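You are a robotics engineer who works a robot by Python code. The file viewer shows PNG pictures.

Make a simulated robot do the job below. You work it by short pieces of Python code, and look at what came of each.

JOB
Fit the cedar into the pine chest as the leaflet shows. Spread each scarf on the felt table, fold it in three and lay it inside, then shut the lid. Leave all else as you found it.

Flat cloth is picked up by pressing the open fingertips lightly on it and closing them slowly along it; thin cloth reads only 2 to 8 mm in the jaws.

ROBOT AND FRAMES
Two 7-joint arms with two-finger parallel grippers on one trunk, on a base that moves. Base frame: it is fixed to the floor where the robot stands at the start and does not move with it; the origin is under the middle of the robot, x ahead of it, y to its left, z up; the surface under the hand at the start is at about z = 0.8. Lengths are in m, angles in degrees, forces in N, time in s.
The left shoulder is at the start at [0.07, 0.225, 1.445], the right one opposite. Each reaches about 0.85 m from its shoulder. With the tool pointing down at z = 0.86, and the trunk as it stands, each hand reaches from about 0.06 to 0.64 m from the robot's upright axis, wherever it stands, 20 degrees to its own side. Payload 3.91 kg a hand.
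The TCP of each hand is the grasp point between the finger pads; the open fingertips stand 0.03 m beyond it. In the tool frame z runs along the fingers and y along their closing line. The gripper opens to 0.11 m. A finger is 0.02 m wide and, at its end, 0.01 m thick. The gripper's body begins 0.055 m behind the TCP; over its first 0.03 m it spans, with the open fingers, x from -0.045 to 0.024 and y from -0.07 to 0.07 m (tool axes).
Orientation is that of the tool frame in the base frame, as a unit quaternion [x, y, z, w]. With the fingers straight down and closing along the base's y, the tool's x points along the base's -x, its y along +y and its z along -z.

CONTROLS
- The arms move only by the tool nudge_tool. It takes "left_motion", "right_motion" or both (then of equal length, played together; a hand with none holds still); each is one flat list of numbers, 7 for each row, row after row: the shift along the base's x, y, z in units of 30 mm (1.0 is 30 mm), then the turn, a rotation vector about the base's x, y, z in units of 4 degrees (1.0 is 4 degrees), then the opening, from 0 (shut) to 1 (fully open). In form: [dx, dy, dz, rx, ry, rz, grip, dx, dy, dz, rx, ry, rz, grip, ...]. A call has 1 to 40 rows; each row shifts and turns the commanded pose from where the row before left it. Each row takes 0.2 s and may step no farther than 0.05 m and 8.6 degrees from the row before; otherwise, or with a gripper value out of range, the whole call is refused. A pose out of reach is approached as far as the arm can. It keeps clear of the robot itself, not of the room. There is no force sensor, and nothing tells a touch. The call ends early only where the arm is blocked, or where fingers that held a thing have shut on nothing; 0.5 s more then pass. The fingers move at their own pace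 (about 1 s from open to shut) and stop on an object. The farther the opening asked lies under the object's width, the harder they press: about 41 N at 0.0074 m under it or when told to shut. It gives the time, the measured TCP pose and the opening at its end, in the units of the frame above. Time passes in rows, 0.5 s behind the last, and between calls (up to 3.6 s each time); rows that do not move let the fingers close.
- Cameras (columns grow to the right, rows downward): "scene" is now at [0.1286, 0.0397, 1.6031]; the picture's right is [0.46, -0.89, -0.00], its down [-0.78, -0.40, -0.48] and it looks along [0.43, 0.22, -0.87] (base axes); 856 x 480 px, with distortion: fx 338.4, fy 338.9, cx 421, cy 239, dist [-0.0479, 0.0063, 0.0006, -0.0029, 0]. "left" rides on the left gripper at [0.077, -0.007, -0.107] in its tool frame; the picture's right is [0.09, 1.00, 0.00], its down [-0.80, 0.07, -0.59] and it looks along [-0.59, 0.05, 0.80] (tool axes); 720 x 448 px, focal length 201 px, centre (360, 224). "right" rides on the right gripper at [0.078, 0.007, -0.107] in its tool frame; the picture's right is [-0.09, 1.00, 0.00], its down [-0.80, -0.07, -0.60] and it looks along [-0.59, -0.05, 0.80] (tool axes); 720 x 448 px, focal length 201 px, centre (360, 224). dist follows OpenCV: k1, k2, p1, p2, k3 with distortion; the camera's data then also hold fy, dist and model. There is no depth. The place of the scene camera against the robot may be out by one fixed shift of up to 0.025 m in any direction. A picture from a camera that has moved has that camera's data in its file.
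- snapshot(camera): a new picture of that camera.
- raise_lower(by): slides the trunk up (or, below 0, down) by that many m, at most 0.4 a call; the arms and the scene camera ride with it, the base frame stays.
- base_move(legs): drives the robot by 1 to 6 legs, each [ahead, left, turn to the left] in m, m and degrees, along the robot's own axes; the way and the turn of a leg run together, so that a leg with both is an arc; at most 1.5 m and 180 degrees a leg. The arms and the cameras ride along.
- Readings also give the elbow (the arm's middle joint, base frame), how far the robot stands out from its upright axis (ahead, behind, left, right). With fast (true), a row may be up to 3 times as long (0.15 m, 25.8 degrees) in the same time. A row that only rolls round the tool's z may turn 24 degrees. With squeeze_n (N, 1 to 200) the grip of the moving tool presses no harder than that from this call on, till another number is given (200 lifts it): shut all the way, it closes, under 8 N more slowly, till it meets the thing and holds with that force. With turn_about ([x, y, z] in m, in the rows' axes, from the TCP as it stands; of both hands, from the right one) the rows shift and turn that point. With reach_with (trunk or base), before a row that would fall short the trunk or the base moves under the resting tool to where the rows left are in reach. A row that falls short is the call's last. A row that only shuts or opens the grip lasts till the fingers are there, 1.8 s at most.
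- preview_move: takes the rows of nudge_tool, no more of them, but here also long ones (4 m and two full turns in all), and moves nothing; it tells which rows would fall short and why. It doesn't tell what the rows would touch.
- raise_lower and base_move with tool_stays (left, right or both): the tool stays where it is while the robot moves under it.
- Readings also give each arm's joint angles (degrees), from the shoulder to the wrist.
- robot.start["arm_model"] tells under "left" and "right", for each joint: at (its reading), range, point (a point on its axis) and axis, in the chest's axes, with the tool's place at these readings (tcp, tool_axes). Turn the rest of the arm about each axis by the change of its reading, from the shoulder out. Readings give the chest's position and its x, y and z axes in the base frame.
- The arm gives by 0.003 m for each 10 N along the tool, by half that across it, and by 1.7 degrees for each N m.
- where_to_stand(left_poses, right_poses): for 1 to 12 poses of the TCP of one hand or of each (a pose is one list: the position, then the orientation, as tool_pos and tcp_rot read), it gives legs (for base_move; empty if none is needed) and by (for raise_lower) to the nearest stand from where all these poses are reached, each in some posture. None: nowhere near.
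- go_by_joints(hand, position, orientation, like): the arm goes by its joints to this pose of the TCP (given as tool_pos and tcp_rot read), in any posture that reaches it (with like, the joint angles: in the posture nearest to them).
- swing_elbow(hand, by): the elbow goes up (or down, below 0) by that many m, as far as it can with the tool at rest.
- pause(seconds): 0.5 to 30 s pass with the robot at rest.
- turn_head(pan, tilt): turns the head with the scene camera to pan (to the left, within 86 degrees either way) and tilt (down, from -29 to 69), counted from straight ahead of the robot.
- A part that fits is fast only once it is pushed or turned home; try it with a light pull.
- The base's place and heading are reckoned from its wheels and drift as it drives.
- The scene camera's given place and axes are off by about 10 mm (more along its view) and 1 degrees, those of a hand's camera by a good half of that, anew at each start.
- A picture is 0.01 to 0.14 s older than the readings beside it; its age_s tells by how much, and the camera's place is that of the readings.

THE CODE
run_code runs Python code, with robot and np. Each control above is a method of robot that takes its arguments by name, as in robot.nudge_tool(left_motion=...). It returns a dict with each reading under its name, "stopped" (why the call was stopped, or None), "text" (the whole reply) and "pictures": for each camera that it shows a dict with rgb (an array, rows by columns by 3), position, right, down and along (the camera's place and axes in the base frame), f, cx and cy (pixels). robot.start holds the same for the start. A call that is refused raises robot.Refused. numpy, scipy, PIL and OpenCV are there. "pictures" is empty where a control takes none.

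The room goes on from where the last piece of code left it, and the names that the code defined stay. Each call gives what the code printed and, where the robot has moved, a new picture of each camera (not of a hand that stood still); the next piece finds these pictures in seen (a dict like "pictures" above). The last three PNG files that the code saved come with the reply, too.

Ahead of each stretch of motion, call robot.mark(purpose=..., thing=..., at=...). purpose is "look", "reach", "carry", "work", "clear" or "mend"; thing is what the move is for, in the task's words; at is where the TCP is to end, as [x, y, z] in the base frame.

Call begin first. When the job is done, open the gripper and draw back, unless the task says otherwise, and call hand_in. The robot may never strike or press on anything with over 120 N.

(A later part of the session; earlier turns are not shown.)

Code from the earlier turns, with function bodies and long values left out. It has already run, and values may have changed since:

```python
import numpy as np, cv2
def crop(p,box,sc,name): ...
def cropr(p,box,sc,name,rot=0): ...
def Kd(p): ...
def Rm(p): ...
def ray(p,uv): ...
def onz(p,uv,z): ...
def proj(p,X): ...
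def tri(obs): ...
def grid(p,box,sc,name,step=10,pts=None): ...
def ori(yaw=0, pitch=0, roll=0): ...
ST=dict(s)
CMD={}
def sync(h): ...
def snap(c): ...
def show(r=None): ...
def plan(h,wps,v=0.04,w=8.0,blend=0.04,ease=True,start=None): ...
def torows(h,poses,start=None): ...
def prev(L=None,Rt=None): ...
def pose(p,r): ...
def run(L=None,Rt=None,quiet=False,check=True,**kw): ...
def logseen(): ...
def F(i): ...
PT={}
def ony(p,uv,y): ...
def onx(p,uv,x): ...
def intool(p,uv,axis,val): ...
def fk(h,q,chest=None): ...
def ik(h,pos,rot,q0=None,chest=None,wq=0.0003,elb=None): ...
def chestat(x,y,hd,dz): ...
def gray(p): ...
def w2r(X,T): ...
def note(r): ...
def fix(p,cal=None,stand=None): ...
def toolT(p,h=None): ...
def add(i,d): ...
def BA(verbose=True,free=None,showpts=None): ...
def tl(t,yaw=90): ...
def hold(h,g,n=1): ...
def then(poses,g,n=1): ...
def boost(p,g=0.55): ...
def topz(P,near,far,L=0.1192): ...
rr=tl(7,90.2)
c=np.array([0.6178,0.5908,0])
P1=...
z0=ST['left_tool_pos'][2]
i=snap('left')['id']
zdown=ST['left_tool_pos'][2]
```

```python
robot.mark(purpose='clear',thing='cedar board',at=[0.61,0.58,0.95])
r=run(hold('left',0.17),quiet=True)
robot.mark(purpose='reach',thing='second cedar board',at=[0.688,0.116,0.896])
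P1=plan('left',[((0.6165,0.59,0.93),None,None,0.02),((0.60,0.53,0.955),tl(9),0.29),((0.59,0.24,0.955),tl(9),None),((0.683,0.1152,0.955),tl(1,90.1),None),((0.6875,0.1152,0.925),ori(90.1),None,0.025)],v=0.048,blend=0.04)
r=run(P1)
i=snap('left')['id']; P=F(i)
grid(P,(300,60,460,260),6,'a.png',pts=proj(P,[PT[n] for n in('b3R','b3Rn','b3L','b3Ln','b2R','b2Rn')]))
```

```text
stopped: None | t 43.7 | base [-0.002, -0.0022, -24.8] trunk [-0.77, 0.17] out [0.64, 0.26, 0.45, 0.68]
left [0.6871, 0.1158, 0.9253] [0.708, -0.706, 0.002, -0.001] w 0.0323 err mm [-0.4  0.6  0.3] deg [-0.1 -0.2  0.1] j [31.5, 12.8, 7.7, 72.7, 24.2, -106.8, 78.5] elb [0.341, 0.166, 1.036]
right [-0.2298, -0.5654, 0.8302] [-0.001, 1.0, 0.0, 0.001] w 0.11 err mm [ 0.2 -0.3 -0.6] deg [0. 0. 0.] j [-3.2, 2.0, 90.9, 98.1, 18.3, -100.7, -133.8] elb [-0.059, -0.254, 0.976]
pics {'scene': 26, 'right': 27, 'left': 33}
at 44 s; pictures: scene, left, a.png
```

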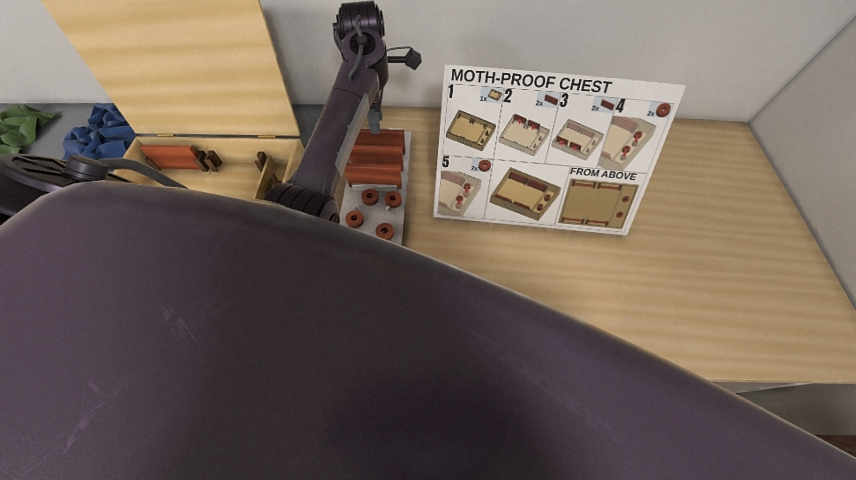

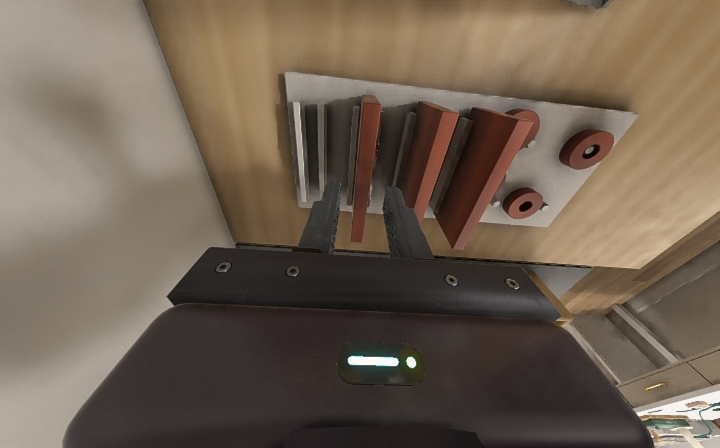

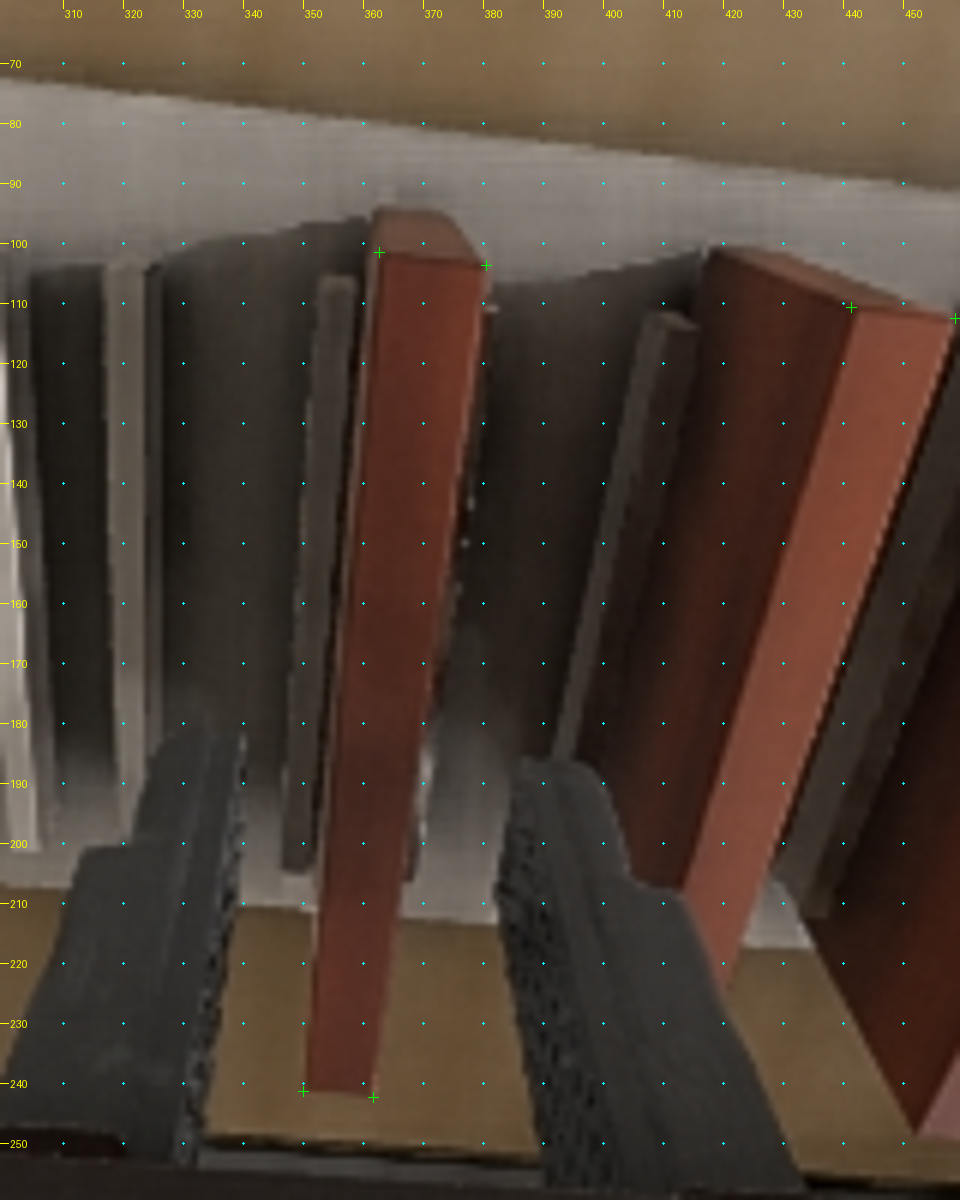

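```python
r=run(then(plan('left',[((0.6875,0.1152,0.896),None,None,0.015)],ease=False),0.0),quiet=True); print(ST['left_grip_width'],ST['left_tool_pos'])
assert 0.009<ST['left_grip_width']<0.013
robot.mark(purpose='carry',thing='second cedar board',at=[0.6152,0.445,0.91])
P1=plan('left',[((0.6875,0.1152,0.945),None,None,0.025),((0.675,0.118,0.992),tl(6),None),((0.59,0.17,0.992),tl(13),None),((0.583,0.30,0.99),tl(13),None),((0.603,0.44,0.99),tl(6.5,90.3),None),((0.6152,0.445,0.945),tl(3.5,90.4),None,0.02)],blend=0.035)
r=run(P1)
i=snap('left')['id']; grid(boost(F(i)),(330,60,410,140),13,'a.png',step=5)
```

```text
0.0107 [0.6881, 0.116, 0.8962]
stopped: None | t 49.9 | base [-0.002, -0.0022, -24.8] trunk [-0.77, 0.17] out [0.43, 0.26, 0.71, 0.68]
left [0.6155, 0.4456, 0.9453] [0.707, -0.706, 0.023, -0.022] w 0.0107 err mm [0.3 0.6 0.3] deg [-0.1 -0.1 -0.3] j [18.2, 27.6, 46.5, 77.4, 21.0, -107.6, 43.0] elb [0.307, 0.273, 1.033]
right [-0.2294, -0.5646, 0.8308] [-0.001, 1.0, 0.0, 0.001] w 0.11 err mm [0.6 0.5 0. ] deg [0. 0. 0.] j [-3.2, 2.0, 90.7, 98.1, 18.3, -100.7, -133.7] elb [-0.059, -0.254, 0.976]
pics {'scene': 26, 'right': 27, 'left': 34}
at 50 s; pictures: scene, left, a.png
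```

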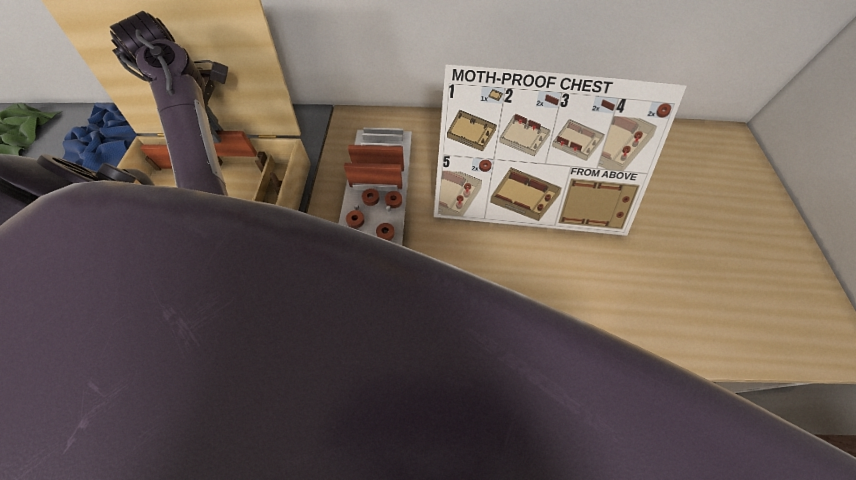

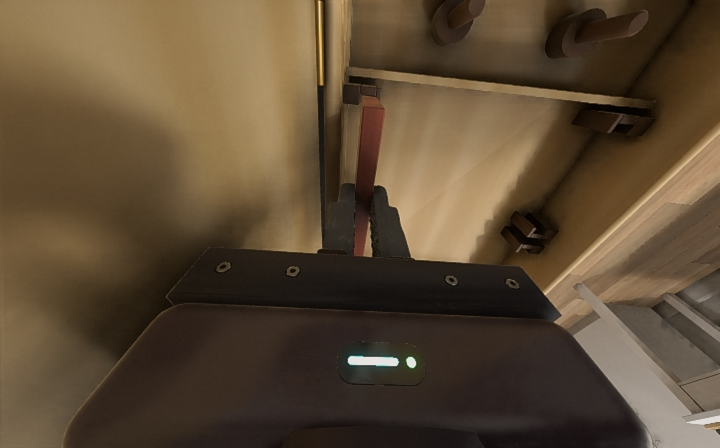

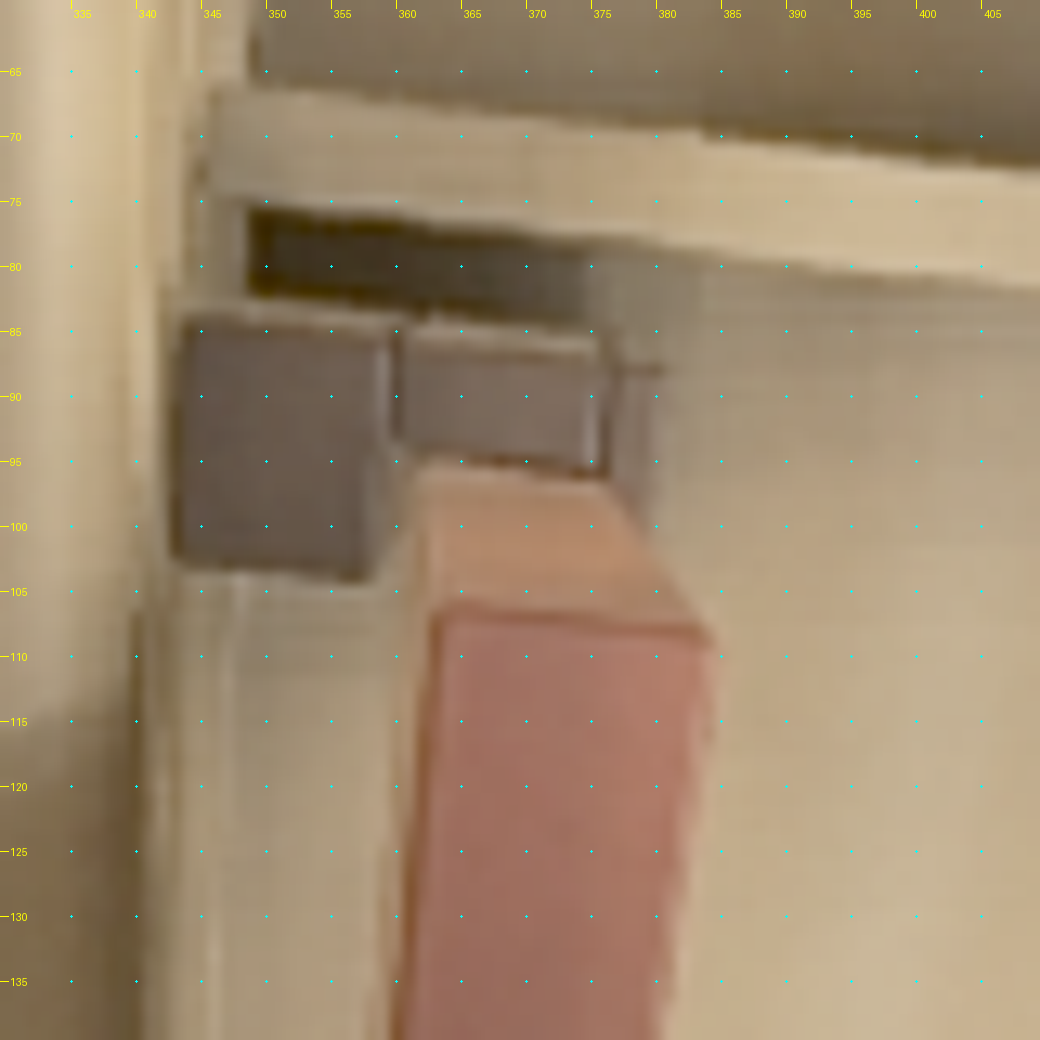

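```python
print(i); P=F(i); tp,tr=toolT(P)
for n,uv in dict(backin_R=(360,85),web_backin=(359.7,93.7),web_front=(376,96),frontin_R=(376.8,87),block_L=(358.2,104.3)).items(): print(n,onz(P,uv,0.847))
for uv in[(361.6,95.4),(375.6,96.5)]: X=intool(P,uv,2,0.0865); print('board bottom',X,tp+tr.apply(X))
for uv in[(362.8,106.3),(384.4,108.4)]: X=intool(P,uv,2,0.0165); print('board top',X,tp+tr.apply(X))
grid(boost(P),(420,0,670,150),5.5,'a.png')
```

```text
35
backin_R [0.6303 0.3793 0.847 ]
web_backin [0.6299 0.3853 0.847 ]
web_front [0.616  0.3856 0.847 ]
frontin_R [0.6162 0.3793 0.847 ]
block_L [0.6305 0.3932 0.847 ]
board bottom [ 0.06   -0.0065  0.0865] [0.6276 0.3855 0.8595]
board bottom [0.0603 0.0047 0.0865] [0.6164 0.3852 0.8588]
board top [ 0.0604 -0.0066  0.0165] [0.6232 0.3852 0.9293]
board top [0.0605 0.0047 0.0165] [0.6119 0.3851 0.9286]
at 50 s; pictures: a.png
```

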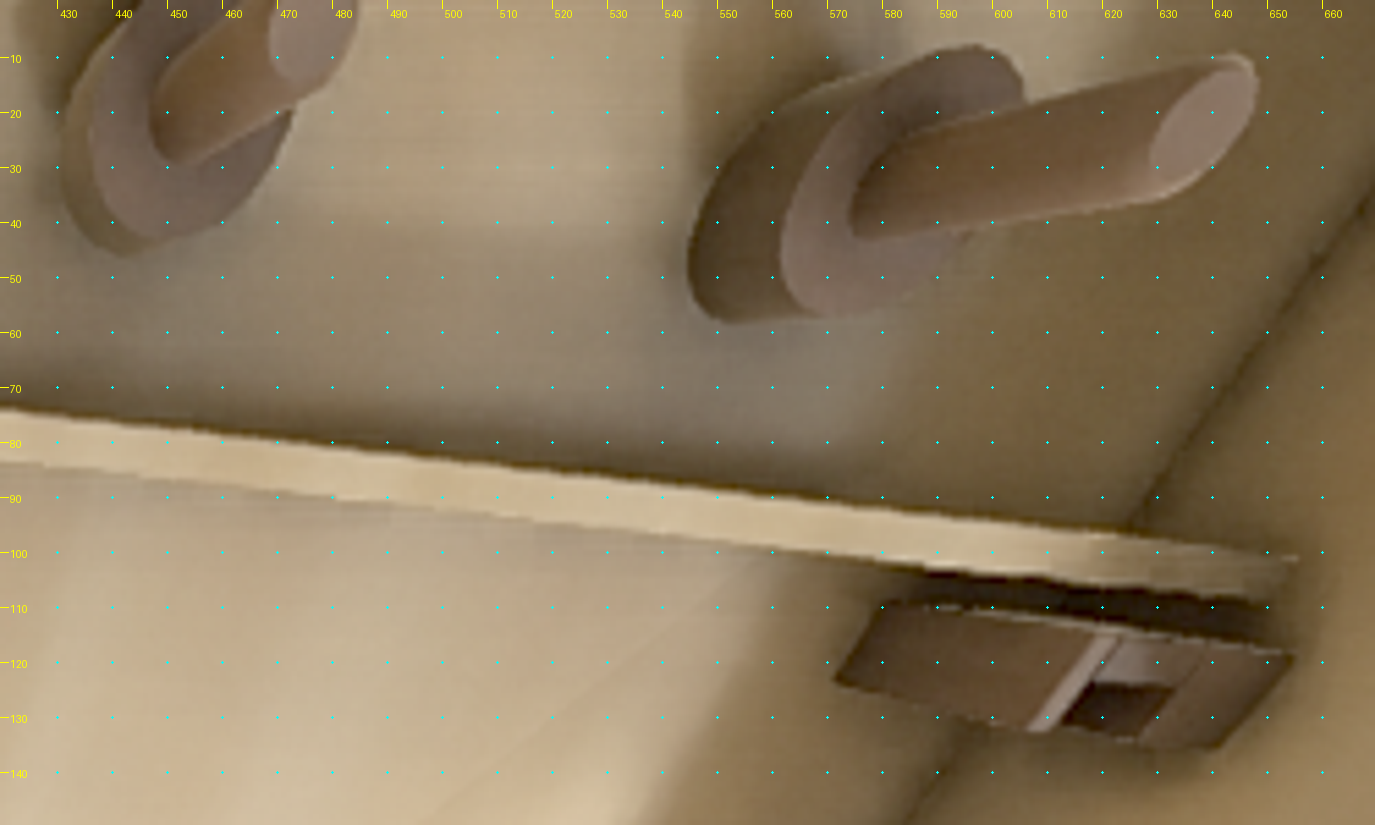

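```python
robot.mark(purpose='work',thing='second cedar board into the back-right slots',at=[0.6165,0.446,0.909])
p0=CMD['left'][0].copy(); rr=tl(3.5,90.55); d=np.array([0.0005,0.0011,0])
r=run([(p0+d+[0,0,-0.006],rr,0),(p0+d+[0,0,-0.011],rr,0),(p0+d+[0,0,-0.0145],rr,0),(p0+d+[0,0,-0.018],rr,0)])
if abs(ST['left_tool_pos'][2]-CMD['left'][0][2])<0.0015:
    p0=CMD['left'][0].copy()
    r=run(plan('left',[(p0+[0.0008,0,-0.018],None,None,0.006)],ease=False))
    if abs(ST['left_tool_pos'][2]-CMD['left'][0][2])<0.002: r=run(hold('left',0.2),quiet=True)
i=snap('left')['id']; grid(boost(F(i)),(320,60,410,260),6,'a.png',step=5)
```

```text
stopped: None | t 51.0 | base [-0.002, -0.0022, -24.8] trunk [-0.77, 0.17] out [0.43, 0.26, 0.71, 0.68]
left [0.6154, 0.4454, 0.9333] [0.711, -0.703, 0.019, -0.028] w 0.0107 err mm [-0.3 -0.7  6.3] deg [ 0.7 -0.3  0.1] j [17.8, 26.9, 46.4, 76.2, 21.4, -105.2, 43.3] elb [0.305, 0.27, 1.031]
right [-0.2305, -0.5659, 0.8296] [0.0, 1.0, 0.0, 0.001] w 0.11 err mm [-0.5 -0.8 -1.2] deg [ 0.   0.  -0.1] j [-3.2, 2.0, 90.7, 98.1, 18.3, -100.7, -133.7] elb [-0.059, -0.254, 0.977]
pics {'scene': 26, 'right': 27, 'left': 35}
at 51 s; pictures: scene, left, a.png
```

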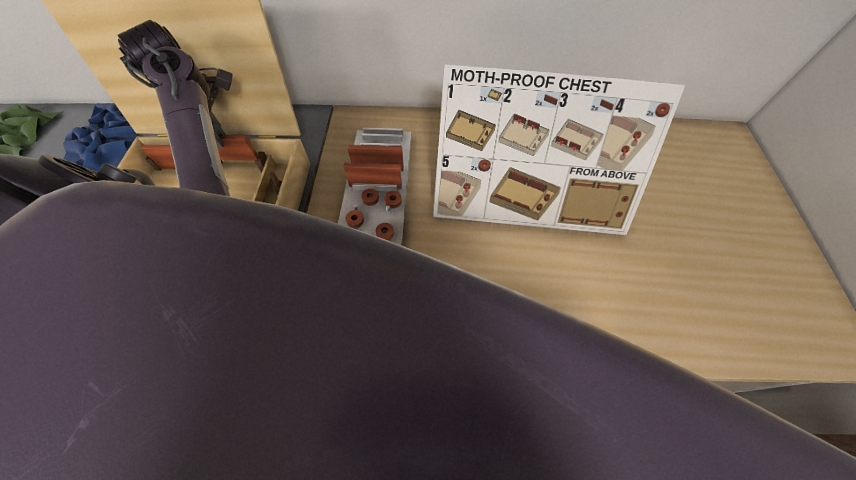

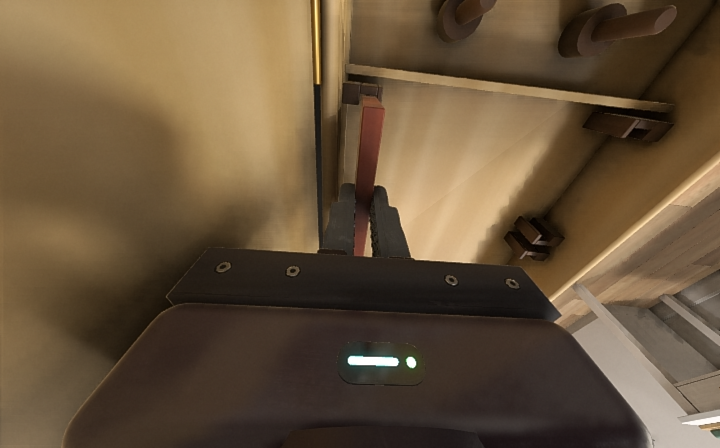

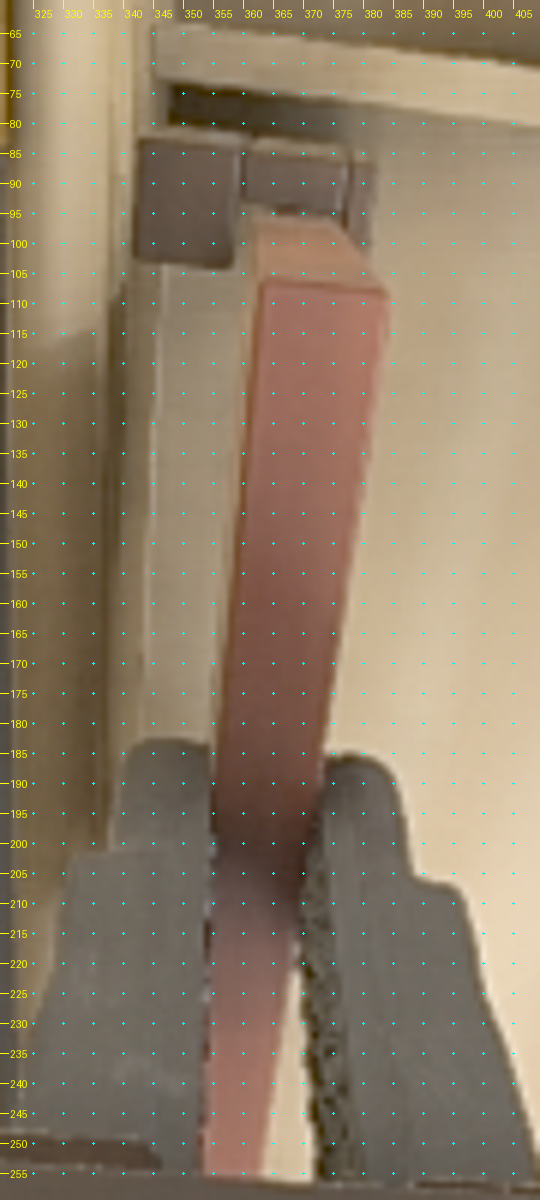

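```python
print(i); P=F(i); tp,tr=toolT(P)
for n,uv in dict(backin_R=(359.6,83.3),web_backin=(359.3,93.5),web_front=(376.8,95),frontin_R=(377.7,85.5),block_L=(358.3,104)).items(): print(n,onz(P,uv,0.847))
for X in([0.0602,-0.0067,0.0865],[0.0602,0.005,0.0865],[-0.0598,-0.0067,0.0865],[-0.0598,0.005,0.0865]): print(tp+tr.apply(X))
for k in(25,29,30,31,35,36):
    tp_,tr_=toolT(F(k)); print(k,'yaw',np.degrees(np.arctan2(*tr_.apply([-1,0,0])[[1,0]])).round(2),tp_)
P3=F(31)
for n,uv in dict(p2_backin=(360.3,67),p2_frontin=(381.5,68.5),p3_backin=(359,89),p3_frontin=(378.5,90.5),p3web=(368,99.5)).items(): print(n,onz(P3,uv,0.847))
grid(boost(P),(330,60,410,140),13,'a.png',step=5)
grid(boost(F(31)),(330,25,410,125),11,'b.png',step=5)
```

```text
36
backin_R [0.6305 0.379  0.847 ]
web_backin [0.6301 0.3856 0.847 ]
web_front [0.6161 0.3851 0.847 ]
frontin_R [0.6164 0.3789 0.847 ]
block_L [0.6301 0.3929 0.847 ]
[0.6285 0.3864 0.8467]
[0.6169 0.3863 0.8459]
[0.6271 0.5064 0.8482]
[0.6154 0.5063 0.8474]
25 yaw 90.23 [0.6174 0.5912 0.9511]
29 yaw 90.17 [0.6161 0.5907 0.932 ]
30 yaw 90.07 [0.6152 0.5917 0.927 ]
31 yaw 90.24 [0.6153 0.5911 0.9091]
35 yaw 90.08 [0.6155 0.4456 0.9453]
36 yaw 90.67 [0.6154 0.4454 0.9333]
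p2_backin [0.6286 0.5138 0.847 ]
p2_frontin [0.6147 0.5132 0.847 ]
p3_backin [0.6284 0.5258 0.847 ]
p3_frontin [0.6149 0.5253 0.847 ]
p3web [0.6215 0.5313 0.847 ]
at 51 s; pictures: a.png, b.png
```

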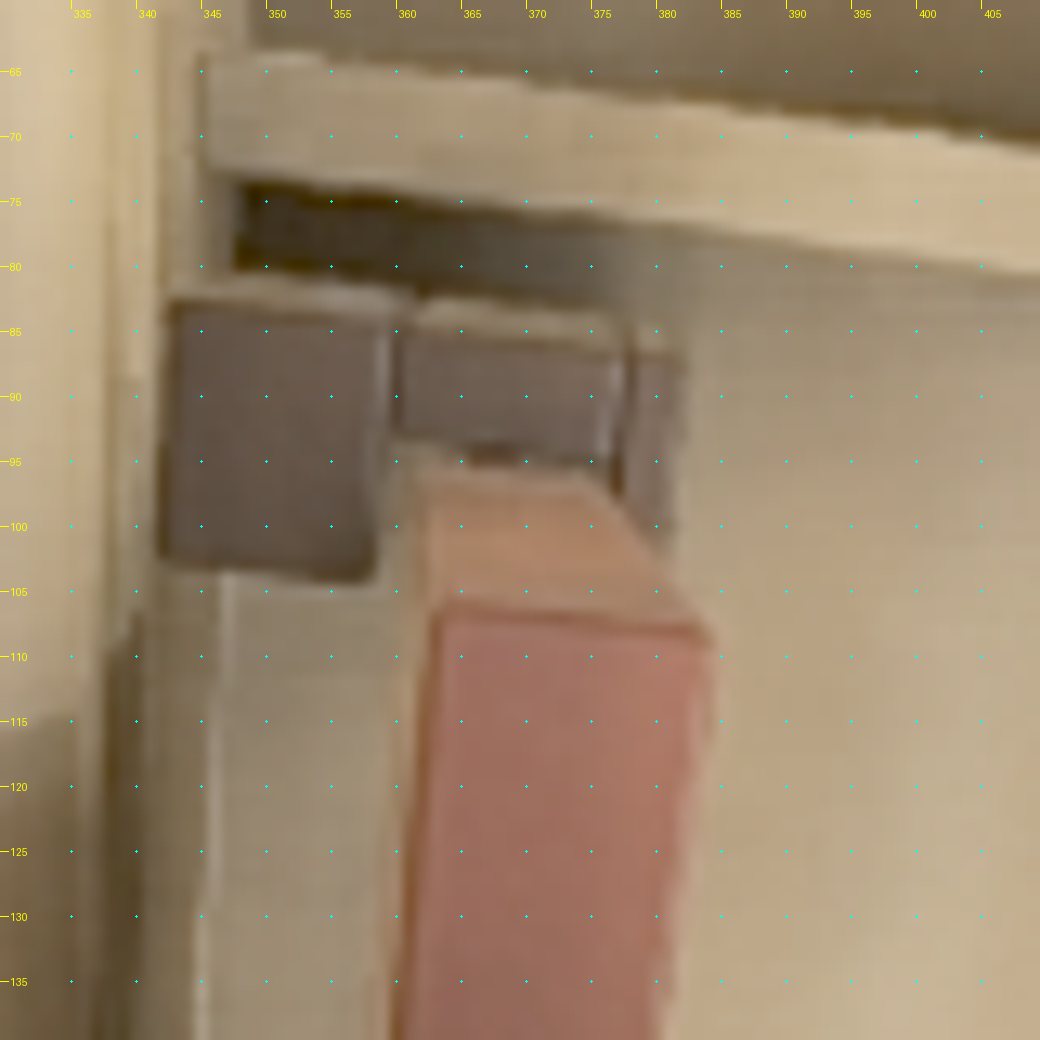

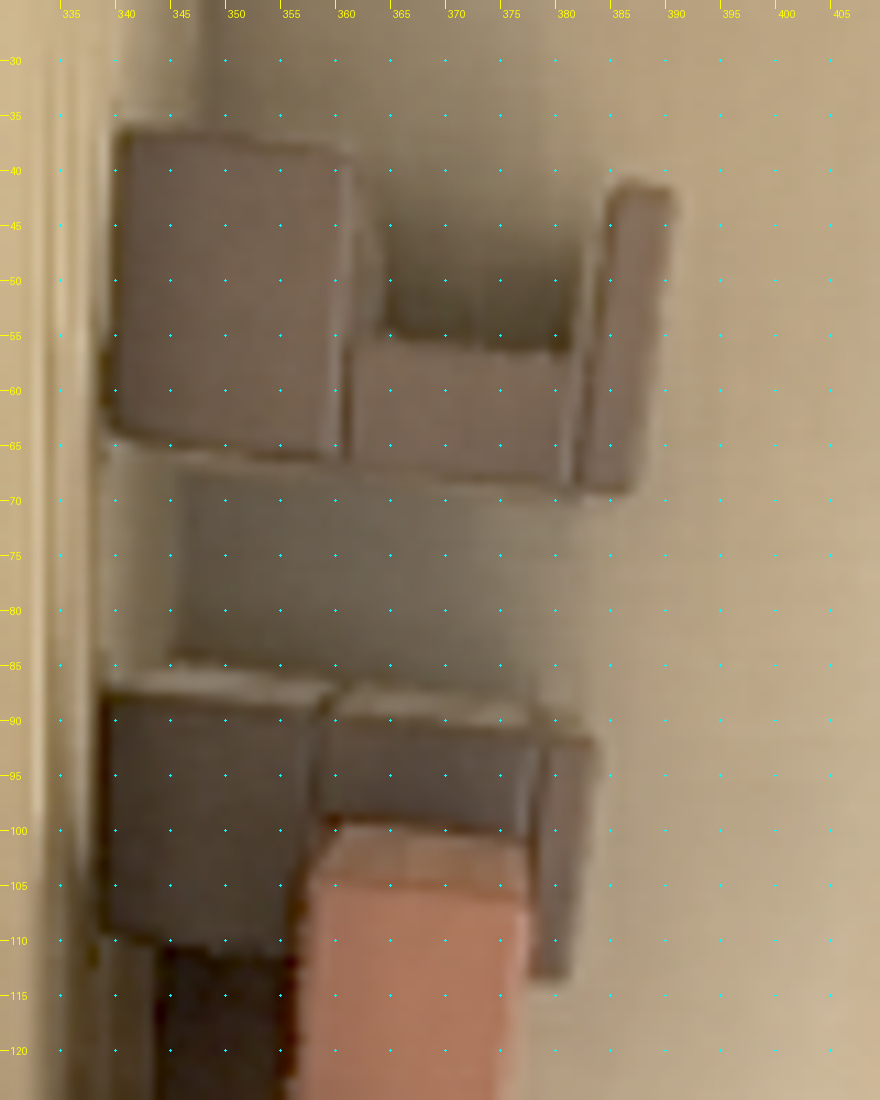

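```python
robot.mark(purpose='mend',thing='second cedar board into the back-right slots',at=[0.6165,0.446,0.909])
p0=CMD['left'][0].copy(); rr=tl(3.5,90.2); d=np.array([0.0006,-0.0002,0])
r=run([(p0+d*0.5+[0,0,0.0075],rr,0),(p0+d+[0,0,0.0075],rr,0),(p0+d+[0,0,0.004],rr,0),(p0+d+[0,0,0.001],rr,0)])
if abs(ST['left_tool_pos'][2]-CMD['left'][0][2])<0.0015:
    robot.mark(purpose='work',thing='second cedar board into the back-right slots',at=[0.6165,0.446,0.909])
    p0=CMD['left'][0].copy()
    r=run(plan('left',[(p0+[0.0006,0,-0.019],None,None,0.006)],ease=False))
    if abs(ST['left_tool_pos'][2]-CMD['left'][0][2])<0.002: r=run(hold('left',0.2),quiet=True)
i=snap('left')['id']; grid(boost(F(i)),(320,60,410,260),6,'a.png',step=5)
```

```text
stopped: None | t 52.1 | base [-0.002, -0.0022, -24.8] trunk [-0.77, 0.17] out [0.43, 0.26, 0.71, 0.68]
left [0.616, 0.4465, 0.9284] [0.708, -0.705, 0.025, -0.021] w 0.0107 err mm [-0.3  0.6  0.4] deg [-0.3 -0.2  0. ] j [18.2, 26.6, 47.3, 75.8, 21.1, -105.1, 42.4] elb [0.306, 0.268, 1.031]
right [-0.2294, -0.5646, 0.8309] [-0.001, 1.0, 0.0, 0.001] w 0.11 err mm [0.6 0.5 0.1] deg [0. 0. 0.] j [-3.2, 2.0, 90.7, 98.1, 18.3, -100.7, -133.7] elb [-0.059, -0.254, 0.976]
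pics {'scene': 26, 'right': 27, 'left': 36}
stopped: None | t 53.3 | base [-0.002, -0.0022, -24.8] trunk [-0.77, 0.17] out [0.43, 0.26, 0.71, 0.68]
left [0.6171, 0.4468, 0.909] [0.709, -0.705, 0.025, -0.022] w 0.0107 err mm [0.2 0.9 0. ] deg [-0.2 -0.3  0.1] j [18.4, 25.6, 48.0, 73.6, 21.1, -102.1, 41.9] elb [0.306, 0.264, 1.029]
right [-0.2294, -0.5647, 0.8308] [-0.001, 1.0, 0.0, 0.001] w 0.11 err mm [0.6 0.4 0. ] deg [0. 0. 0.] j [-3.2, 2.0, 90.7, 98.1, 18.3, -100.7, -133.7] elb [-0.059, -0.254, 0.976]
pics {'scene': 26, 'right': 27, 'left': 36}
at 54 s; pictures: scene, left, a.png
```

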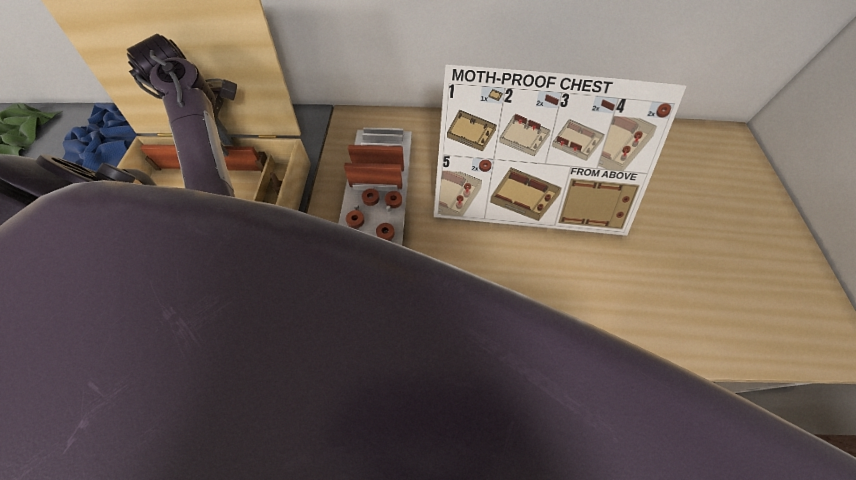

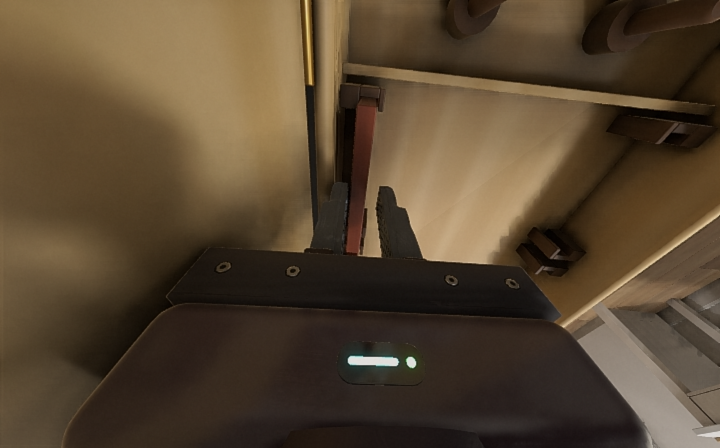

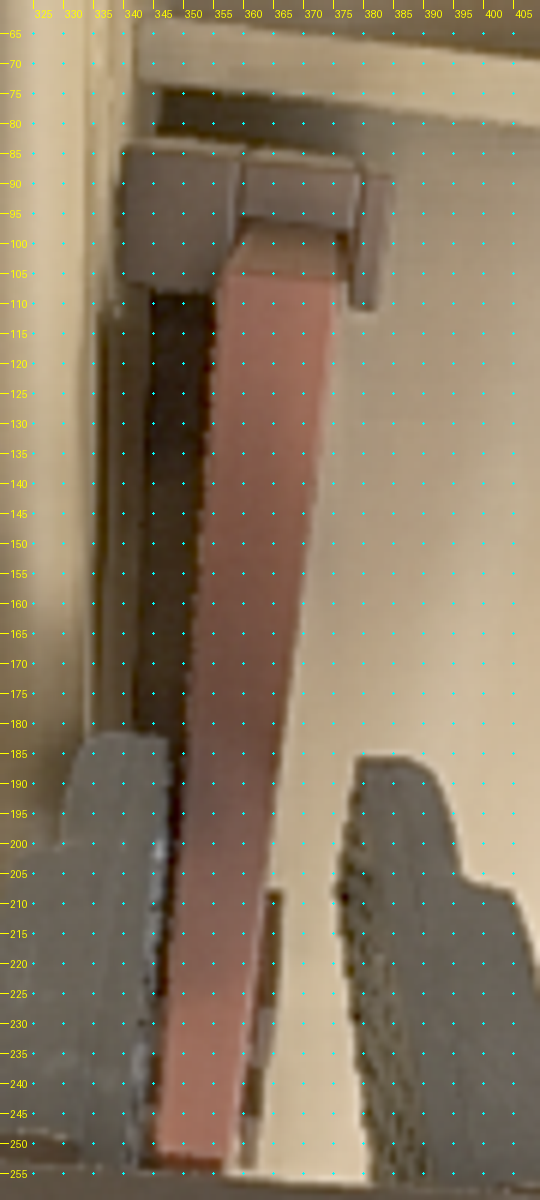

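```python
P=F(i); print(i,topz(P,(366,105.3),(351.3,252.3)))
robot.mark(purpose='work',thing='press the second cedar board home',at=[0.620,0.4465,0.901])
rr=tl(9,90.2); c=np.array([0.6203,0.4460,0])
P1=[(c+[-0.002,0,0.918],tl(6,90.2),0.2),(c+[0,0,0.918],rr,0.0),(c+[0,0,0.918],rr,0.0)]+[(c+[0,0,z],rr,0.0) for z in(0.913,0.909,0.906,0.903,0.9005)]
r=run(P1)
robot.mark(purpose='reach',thing='third cedar board',at=[0.636,0.116,0.896])
P1=plan('left',[((0.618,0.444,0.935),None,None,0.025),((0.605,0.38,0.952),tl(9),0.29),((0.605,0.2,0.952),tl(7),None),((0.634,0.1152,0.945),tl(2,90.1),None),((0.6357,0.1152,0.92),ori(90.1),None,0.025)],v=0.048,blend=0.04)
print(prev(P1))
```

```text
37 (0.8790074244745975, array([0.6238, 0.3873, 0.879 ]), array([0.6239, 0.5065, 0.879 ]))
stopped: None | t 55.9 | base [-0.002, -0.0022, -24.8] trunk [-0.77, 0.17] out [0.43, 0.26, 0.71, 0.68]
left [0.6202, 0.4464, 0.9106] [0.706, -0.704, 0.057, -0.058] w 0.0 err mm [-0.1  0.4 10.1] deg [ 0.1 -0.3 -0. ] j [19.0, 22.4, 51.5, 76.5, 21.1, -97.9, 39.4] elb [0.303, 0.249, 1.023]
right [-0.2308, -0.5662, 0.8292] [-0.001, 1.0, 0.001, 0.002] w 0.11 err mm [-0.8 -1.1 -1.6] deg [ 0.1 -0.1  0. ] j [-3.2, 2.0, 90.6, 98.1, 18.3, -100.6, -133.6] elb [-0.059, -0.2539, 0.977]
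pics {'scene': 26, 'right': 27, 'left': 37}
every row is in reach
at 56 s; pictures: scene, left
```

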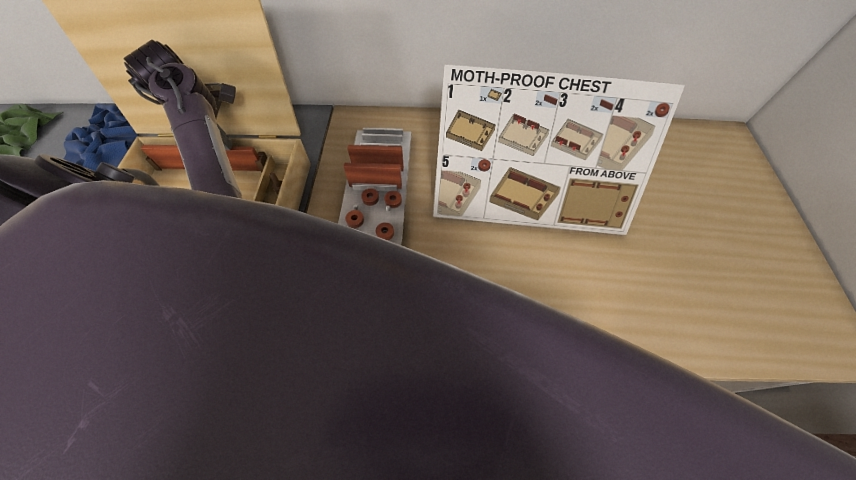

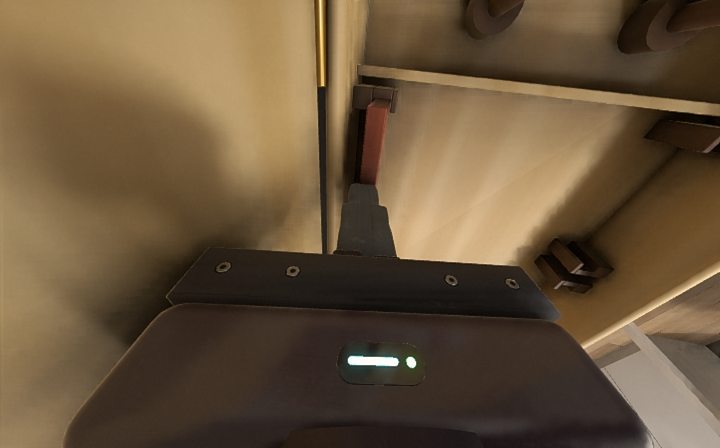

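```python
P1=plan('left',[((0.618,0.444,0.935),None,None,0.025),((0.605,0.38,0.952),tl(9),0.29),((0.605,0.2,0.952),tl(7),None),((0.6357,0.1152,0.945),tl(1,90.1),None),((0.6357,0.1152,0.896),ori(90.1),None,0.02)],v=0.048,blend=0.025)
r=run(then(P1,0.0)); assert 0.009<ST['left_grip_width']<0.013
robot.mark(purpose='carry',thing='third cedar board',at=[0.40,0.59,0.895])
r=note(robot.raise_lower(by=0.10)); CMD['left'][0]=CMD['left'][0]+[0,0,0.10]; sync('right'); show(r)
P1=plan('left',[((0.50,0.30,0.993),None,None),((0.42,0.54,0.993),ori(90.2),None),((0.3995,0.590,0.985),None,None),((0.3995,0.590,0.945),None,None,0.02)],v=0.045,blend=0.03)
r=run(P1)
i=snap('left')['id']; grid(boost(F(i)),(330,60,410,140),13,'a.png',step=5)
```

```text
stopped: None | t 60.0 | base [-0.002, -0.0022, -24.8] trunk [-0.77, 0.17] out [0.59, 0.26, 0.42, 0.68]
left [0.6361, 0.1161, 0.8968] [0.708, -0.706, -0.001, 0.0] w 0.0107 err mm [0.4 0.9 0.8] deg [0.1 0.1 0.1] j [20.7, 11.5, 6.9, 83.6, 27.8, -107.7, 77.9] elb [0.295, 0.179, 1.007]
right [-0.2298, -0.5655, 0.8301] [-0.001, 1.0, 0.0, 0.001] w 0.11 err mm [ 0.2 -0.4 -0.7] deg [0. 0. 0.] j [-3.2, 2.0, 90.8, 98.1, 18.3, -100.7, -133.8] elb [-0.059, -0.254, 0.976]
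pics {'scene': 26, 'right': 27, 'left': 37}
stopped: None | t 61.8 | base [-0.002, -0.0022, -24.8] trunk [-0.87, 0.07] out [0.59, 0.26, 0.42, 0.68]
left [0.6364, 0.1157, 0.9959] [0.708, -0.706, -0.001, 0.0] w 0.0107 err mm [ 0.7  0.5 -0.1] deg [0.1 0.1 0.1] j [20.7, 11.2, 7.3, 83.7, 26.6, -107.5, 78.7] elb [0.295, 0.178, 1.107]
right [-0.2289, -0.5655, 0.9293] [0.0, 1.0, 0.0, 0.001] w 0.11 err mm [0. 0. 0.] deg [0. 0. 0.] j [-3.1, 1.9, 90.9, 98.2, 17.8, -100.7, -133.4] elb [-0.059, -0.254, 1.076]
pics {'scene': 26, 'right': 27, 'left': 37}
stopped: None | t 65.9 | base [-0.002, -0.0022, -24.8] trunk [-0.87, 0.07] out [0.26, 0.26, 0.75, 0.68]
left [0.3997, 0.5905, 0.9455] [0.708, -0.706, 0.001, -0.001] w 0.0107 err mm [0.2 0.5 0.5] deg [ 0.  -0.2 -0. ] j [1.1, 20.3, 81.5, 78.6, 12.6, -99.0, 20.5] elb [0.217, 0.282, 1.101]
right [-0.2292, -0.5642, 0.9307] [-0.001, 1.0, 0.0, 0.001] w 0.11 err mm [-0.3  1.3  1.4] deg [-0.  -0.   0.1] j [-3.1, 1.9, 90.7, 98.2, 17.9, -100.6, -133.2] elb [-0.059, -0.254, 1.076]
pics {'scene': 26, 'right': 27, 'left': 37}
at 66 s; pictures: scene, right, left, a.png
```

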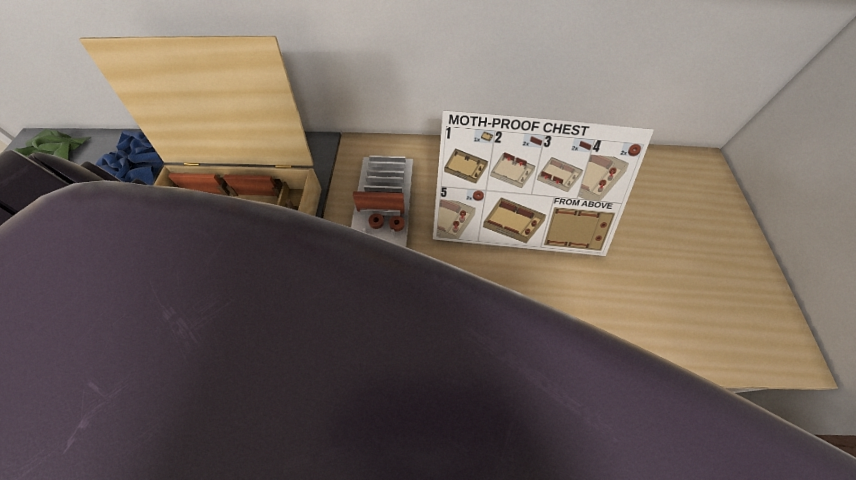

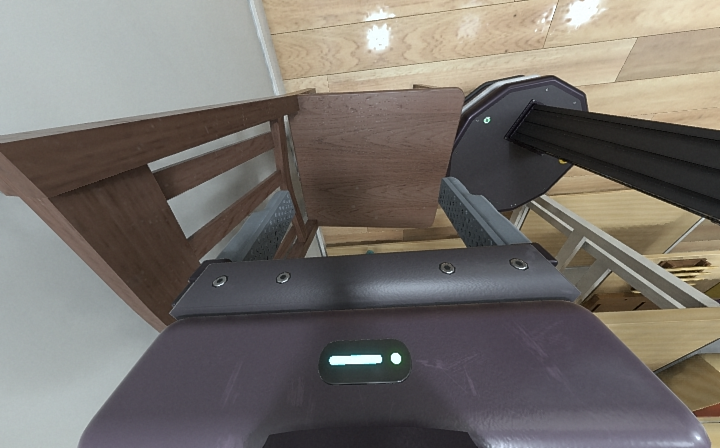

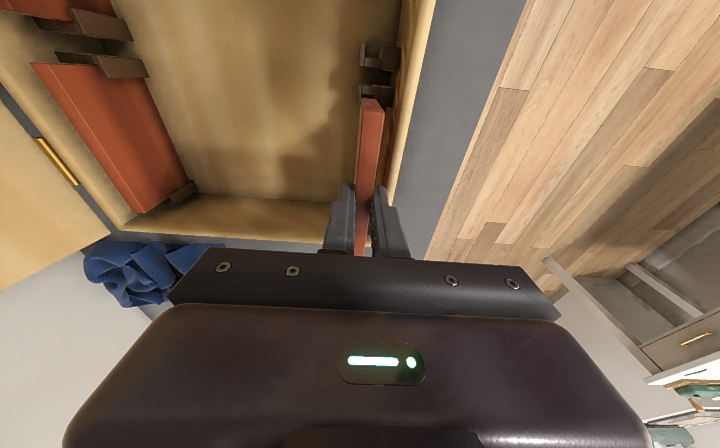

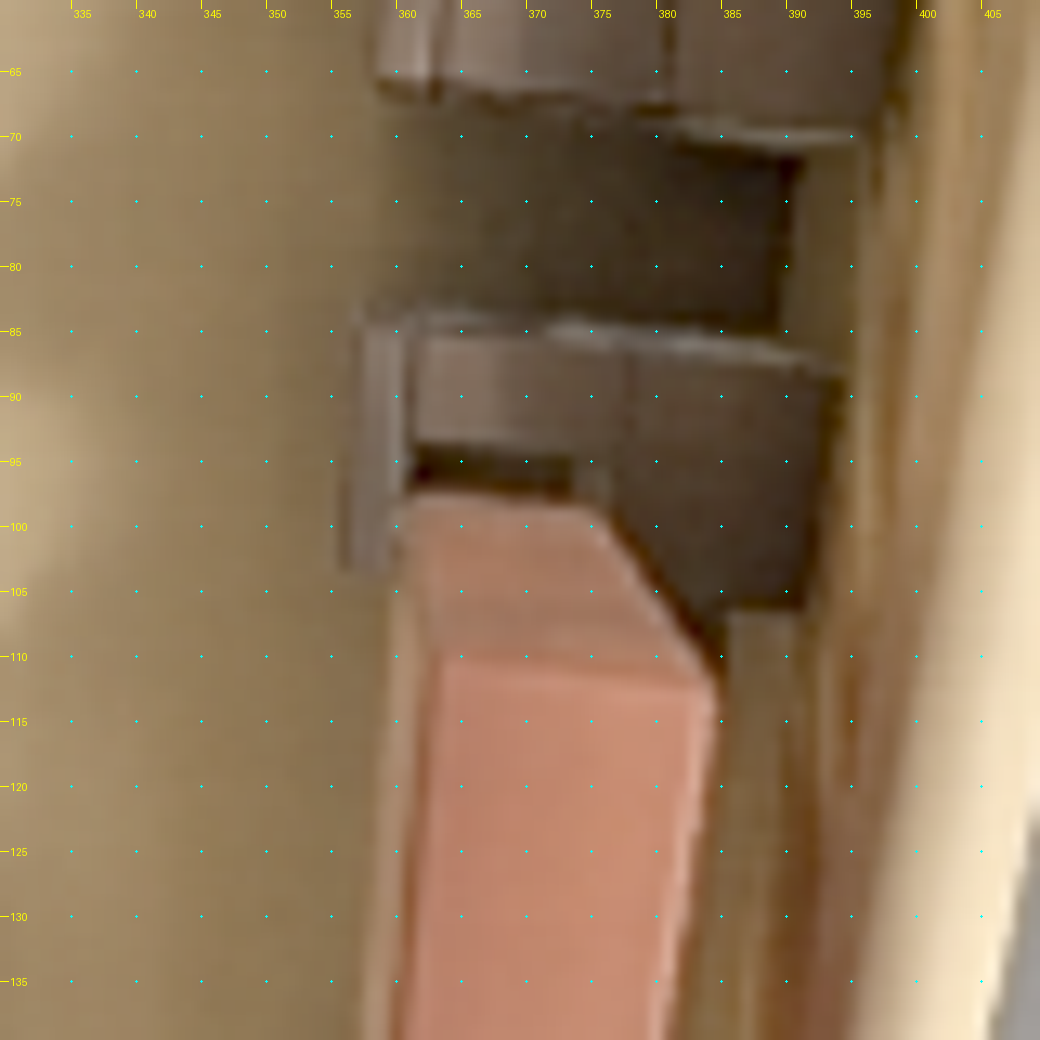

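```python
print(i); P=F(i); tp,tr=toolT(P)
for n,uv in dict(fl_in_R=(361.5,85),web_fl=(361,93.5),web_blk=(377.2,95.2),blk_in_R=(378.3,86.3),p2_fl=(363,66.5),p2_blk=(380.8,68)).items(): print(n,onz(P,uv,0.847))
for uv in[(361.0,97.3),(375.3,98.6)]: X=intool(P,uv,2,0.0865); print('board bottom',X,tp+tr.apply(X))
for uv in[(362.8,110.3),(384.4,112.4)]: X=intool(P,uv,2,0.0165); print('board top',X,tp+tr.apply(X))
print('yaw',np.degrees(np.arctan2(*tr.apply([-1,0,0])[[1,0]])))
print('front wall inner top',onz(P,(412.5,20),0.882),onz(P,(388,185),0.882),' outer',onz(P,(435,0),0.882),onz(P,(393,200),0.882))
grid(boost(P),(0,0,220,250),5,'a.png')
```

```text
38
fl_in_R [0.407  0.5242 0.847 ]
web_fl [0.4069 0.5302 0.847 ]
web_blk [0.393  0.5301 0.847 ]
blk_in_R [0.393  0.5238 0.847 ]
p2_fl [0.407  0.5121 0.847 ]
p2_blk [0.3928 0.5117 0.847 ]
board bottom [ 0.0586 -0.0066  0.0865] [0.4067 0.5319 0.859 ]
board bottom [0.0588 0.0049 0.0865] [0.3952 0.5317 0.859 ]
board top [ 0.0585 -0.0062  0.0165] [0.4061 0.5321 0.929 ]
board top [0.0585 0.0052 0.0165] [0.3947 0.532  0.929 ]
yaw 90.16208098070415
front wall inner top [0.3805 0.4887 0.882 ] [0.376  0.5951 0.882 ]  outer [0.3698 0.4796 0.882 ] [0.3685 0.6101 0.882 ]
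at 66 s; pictures: a.png
```

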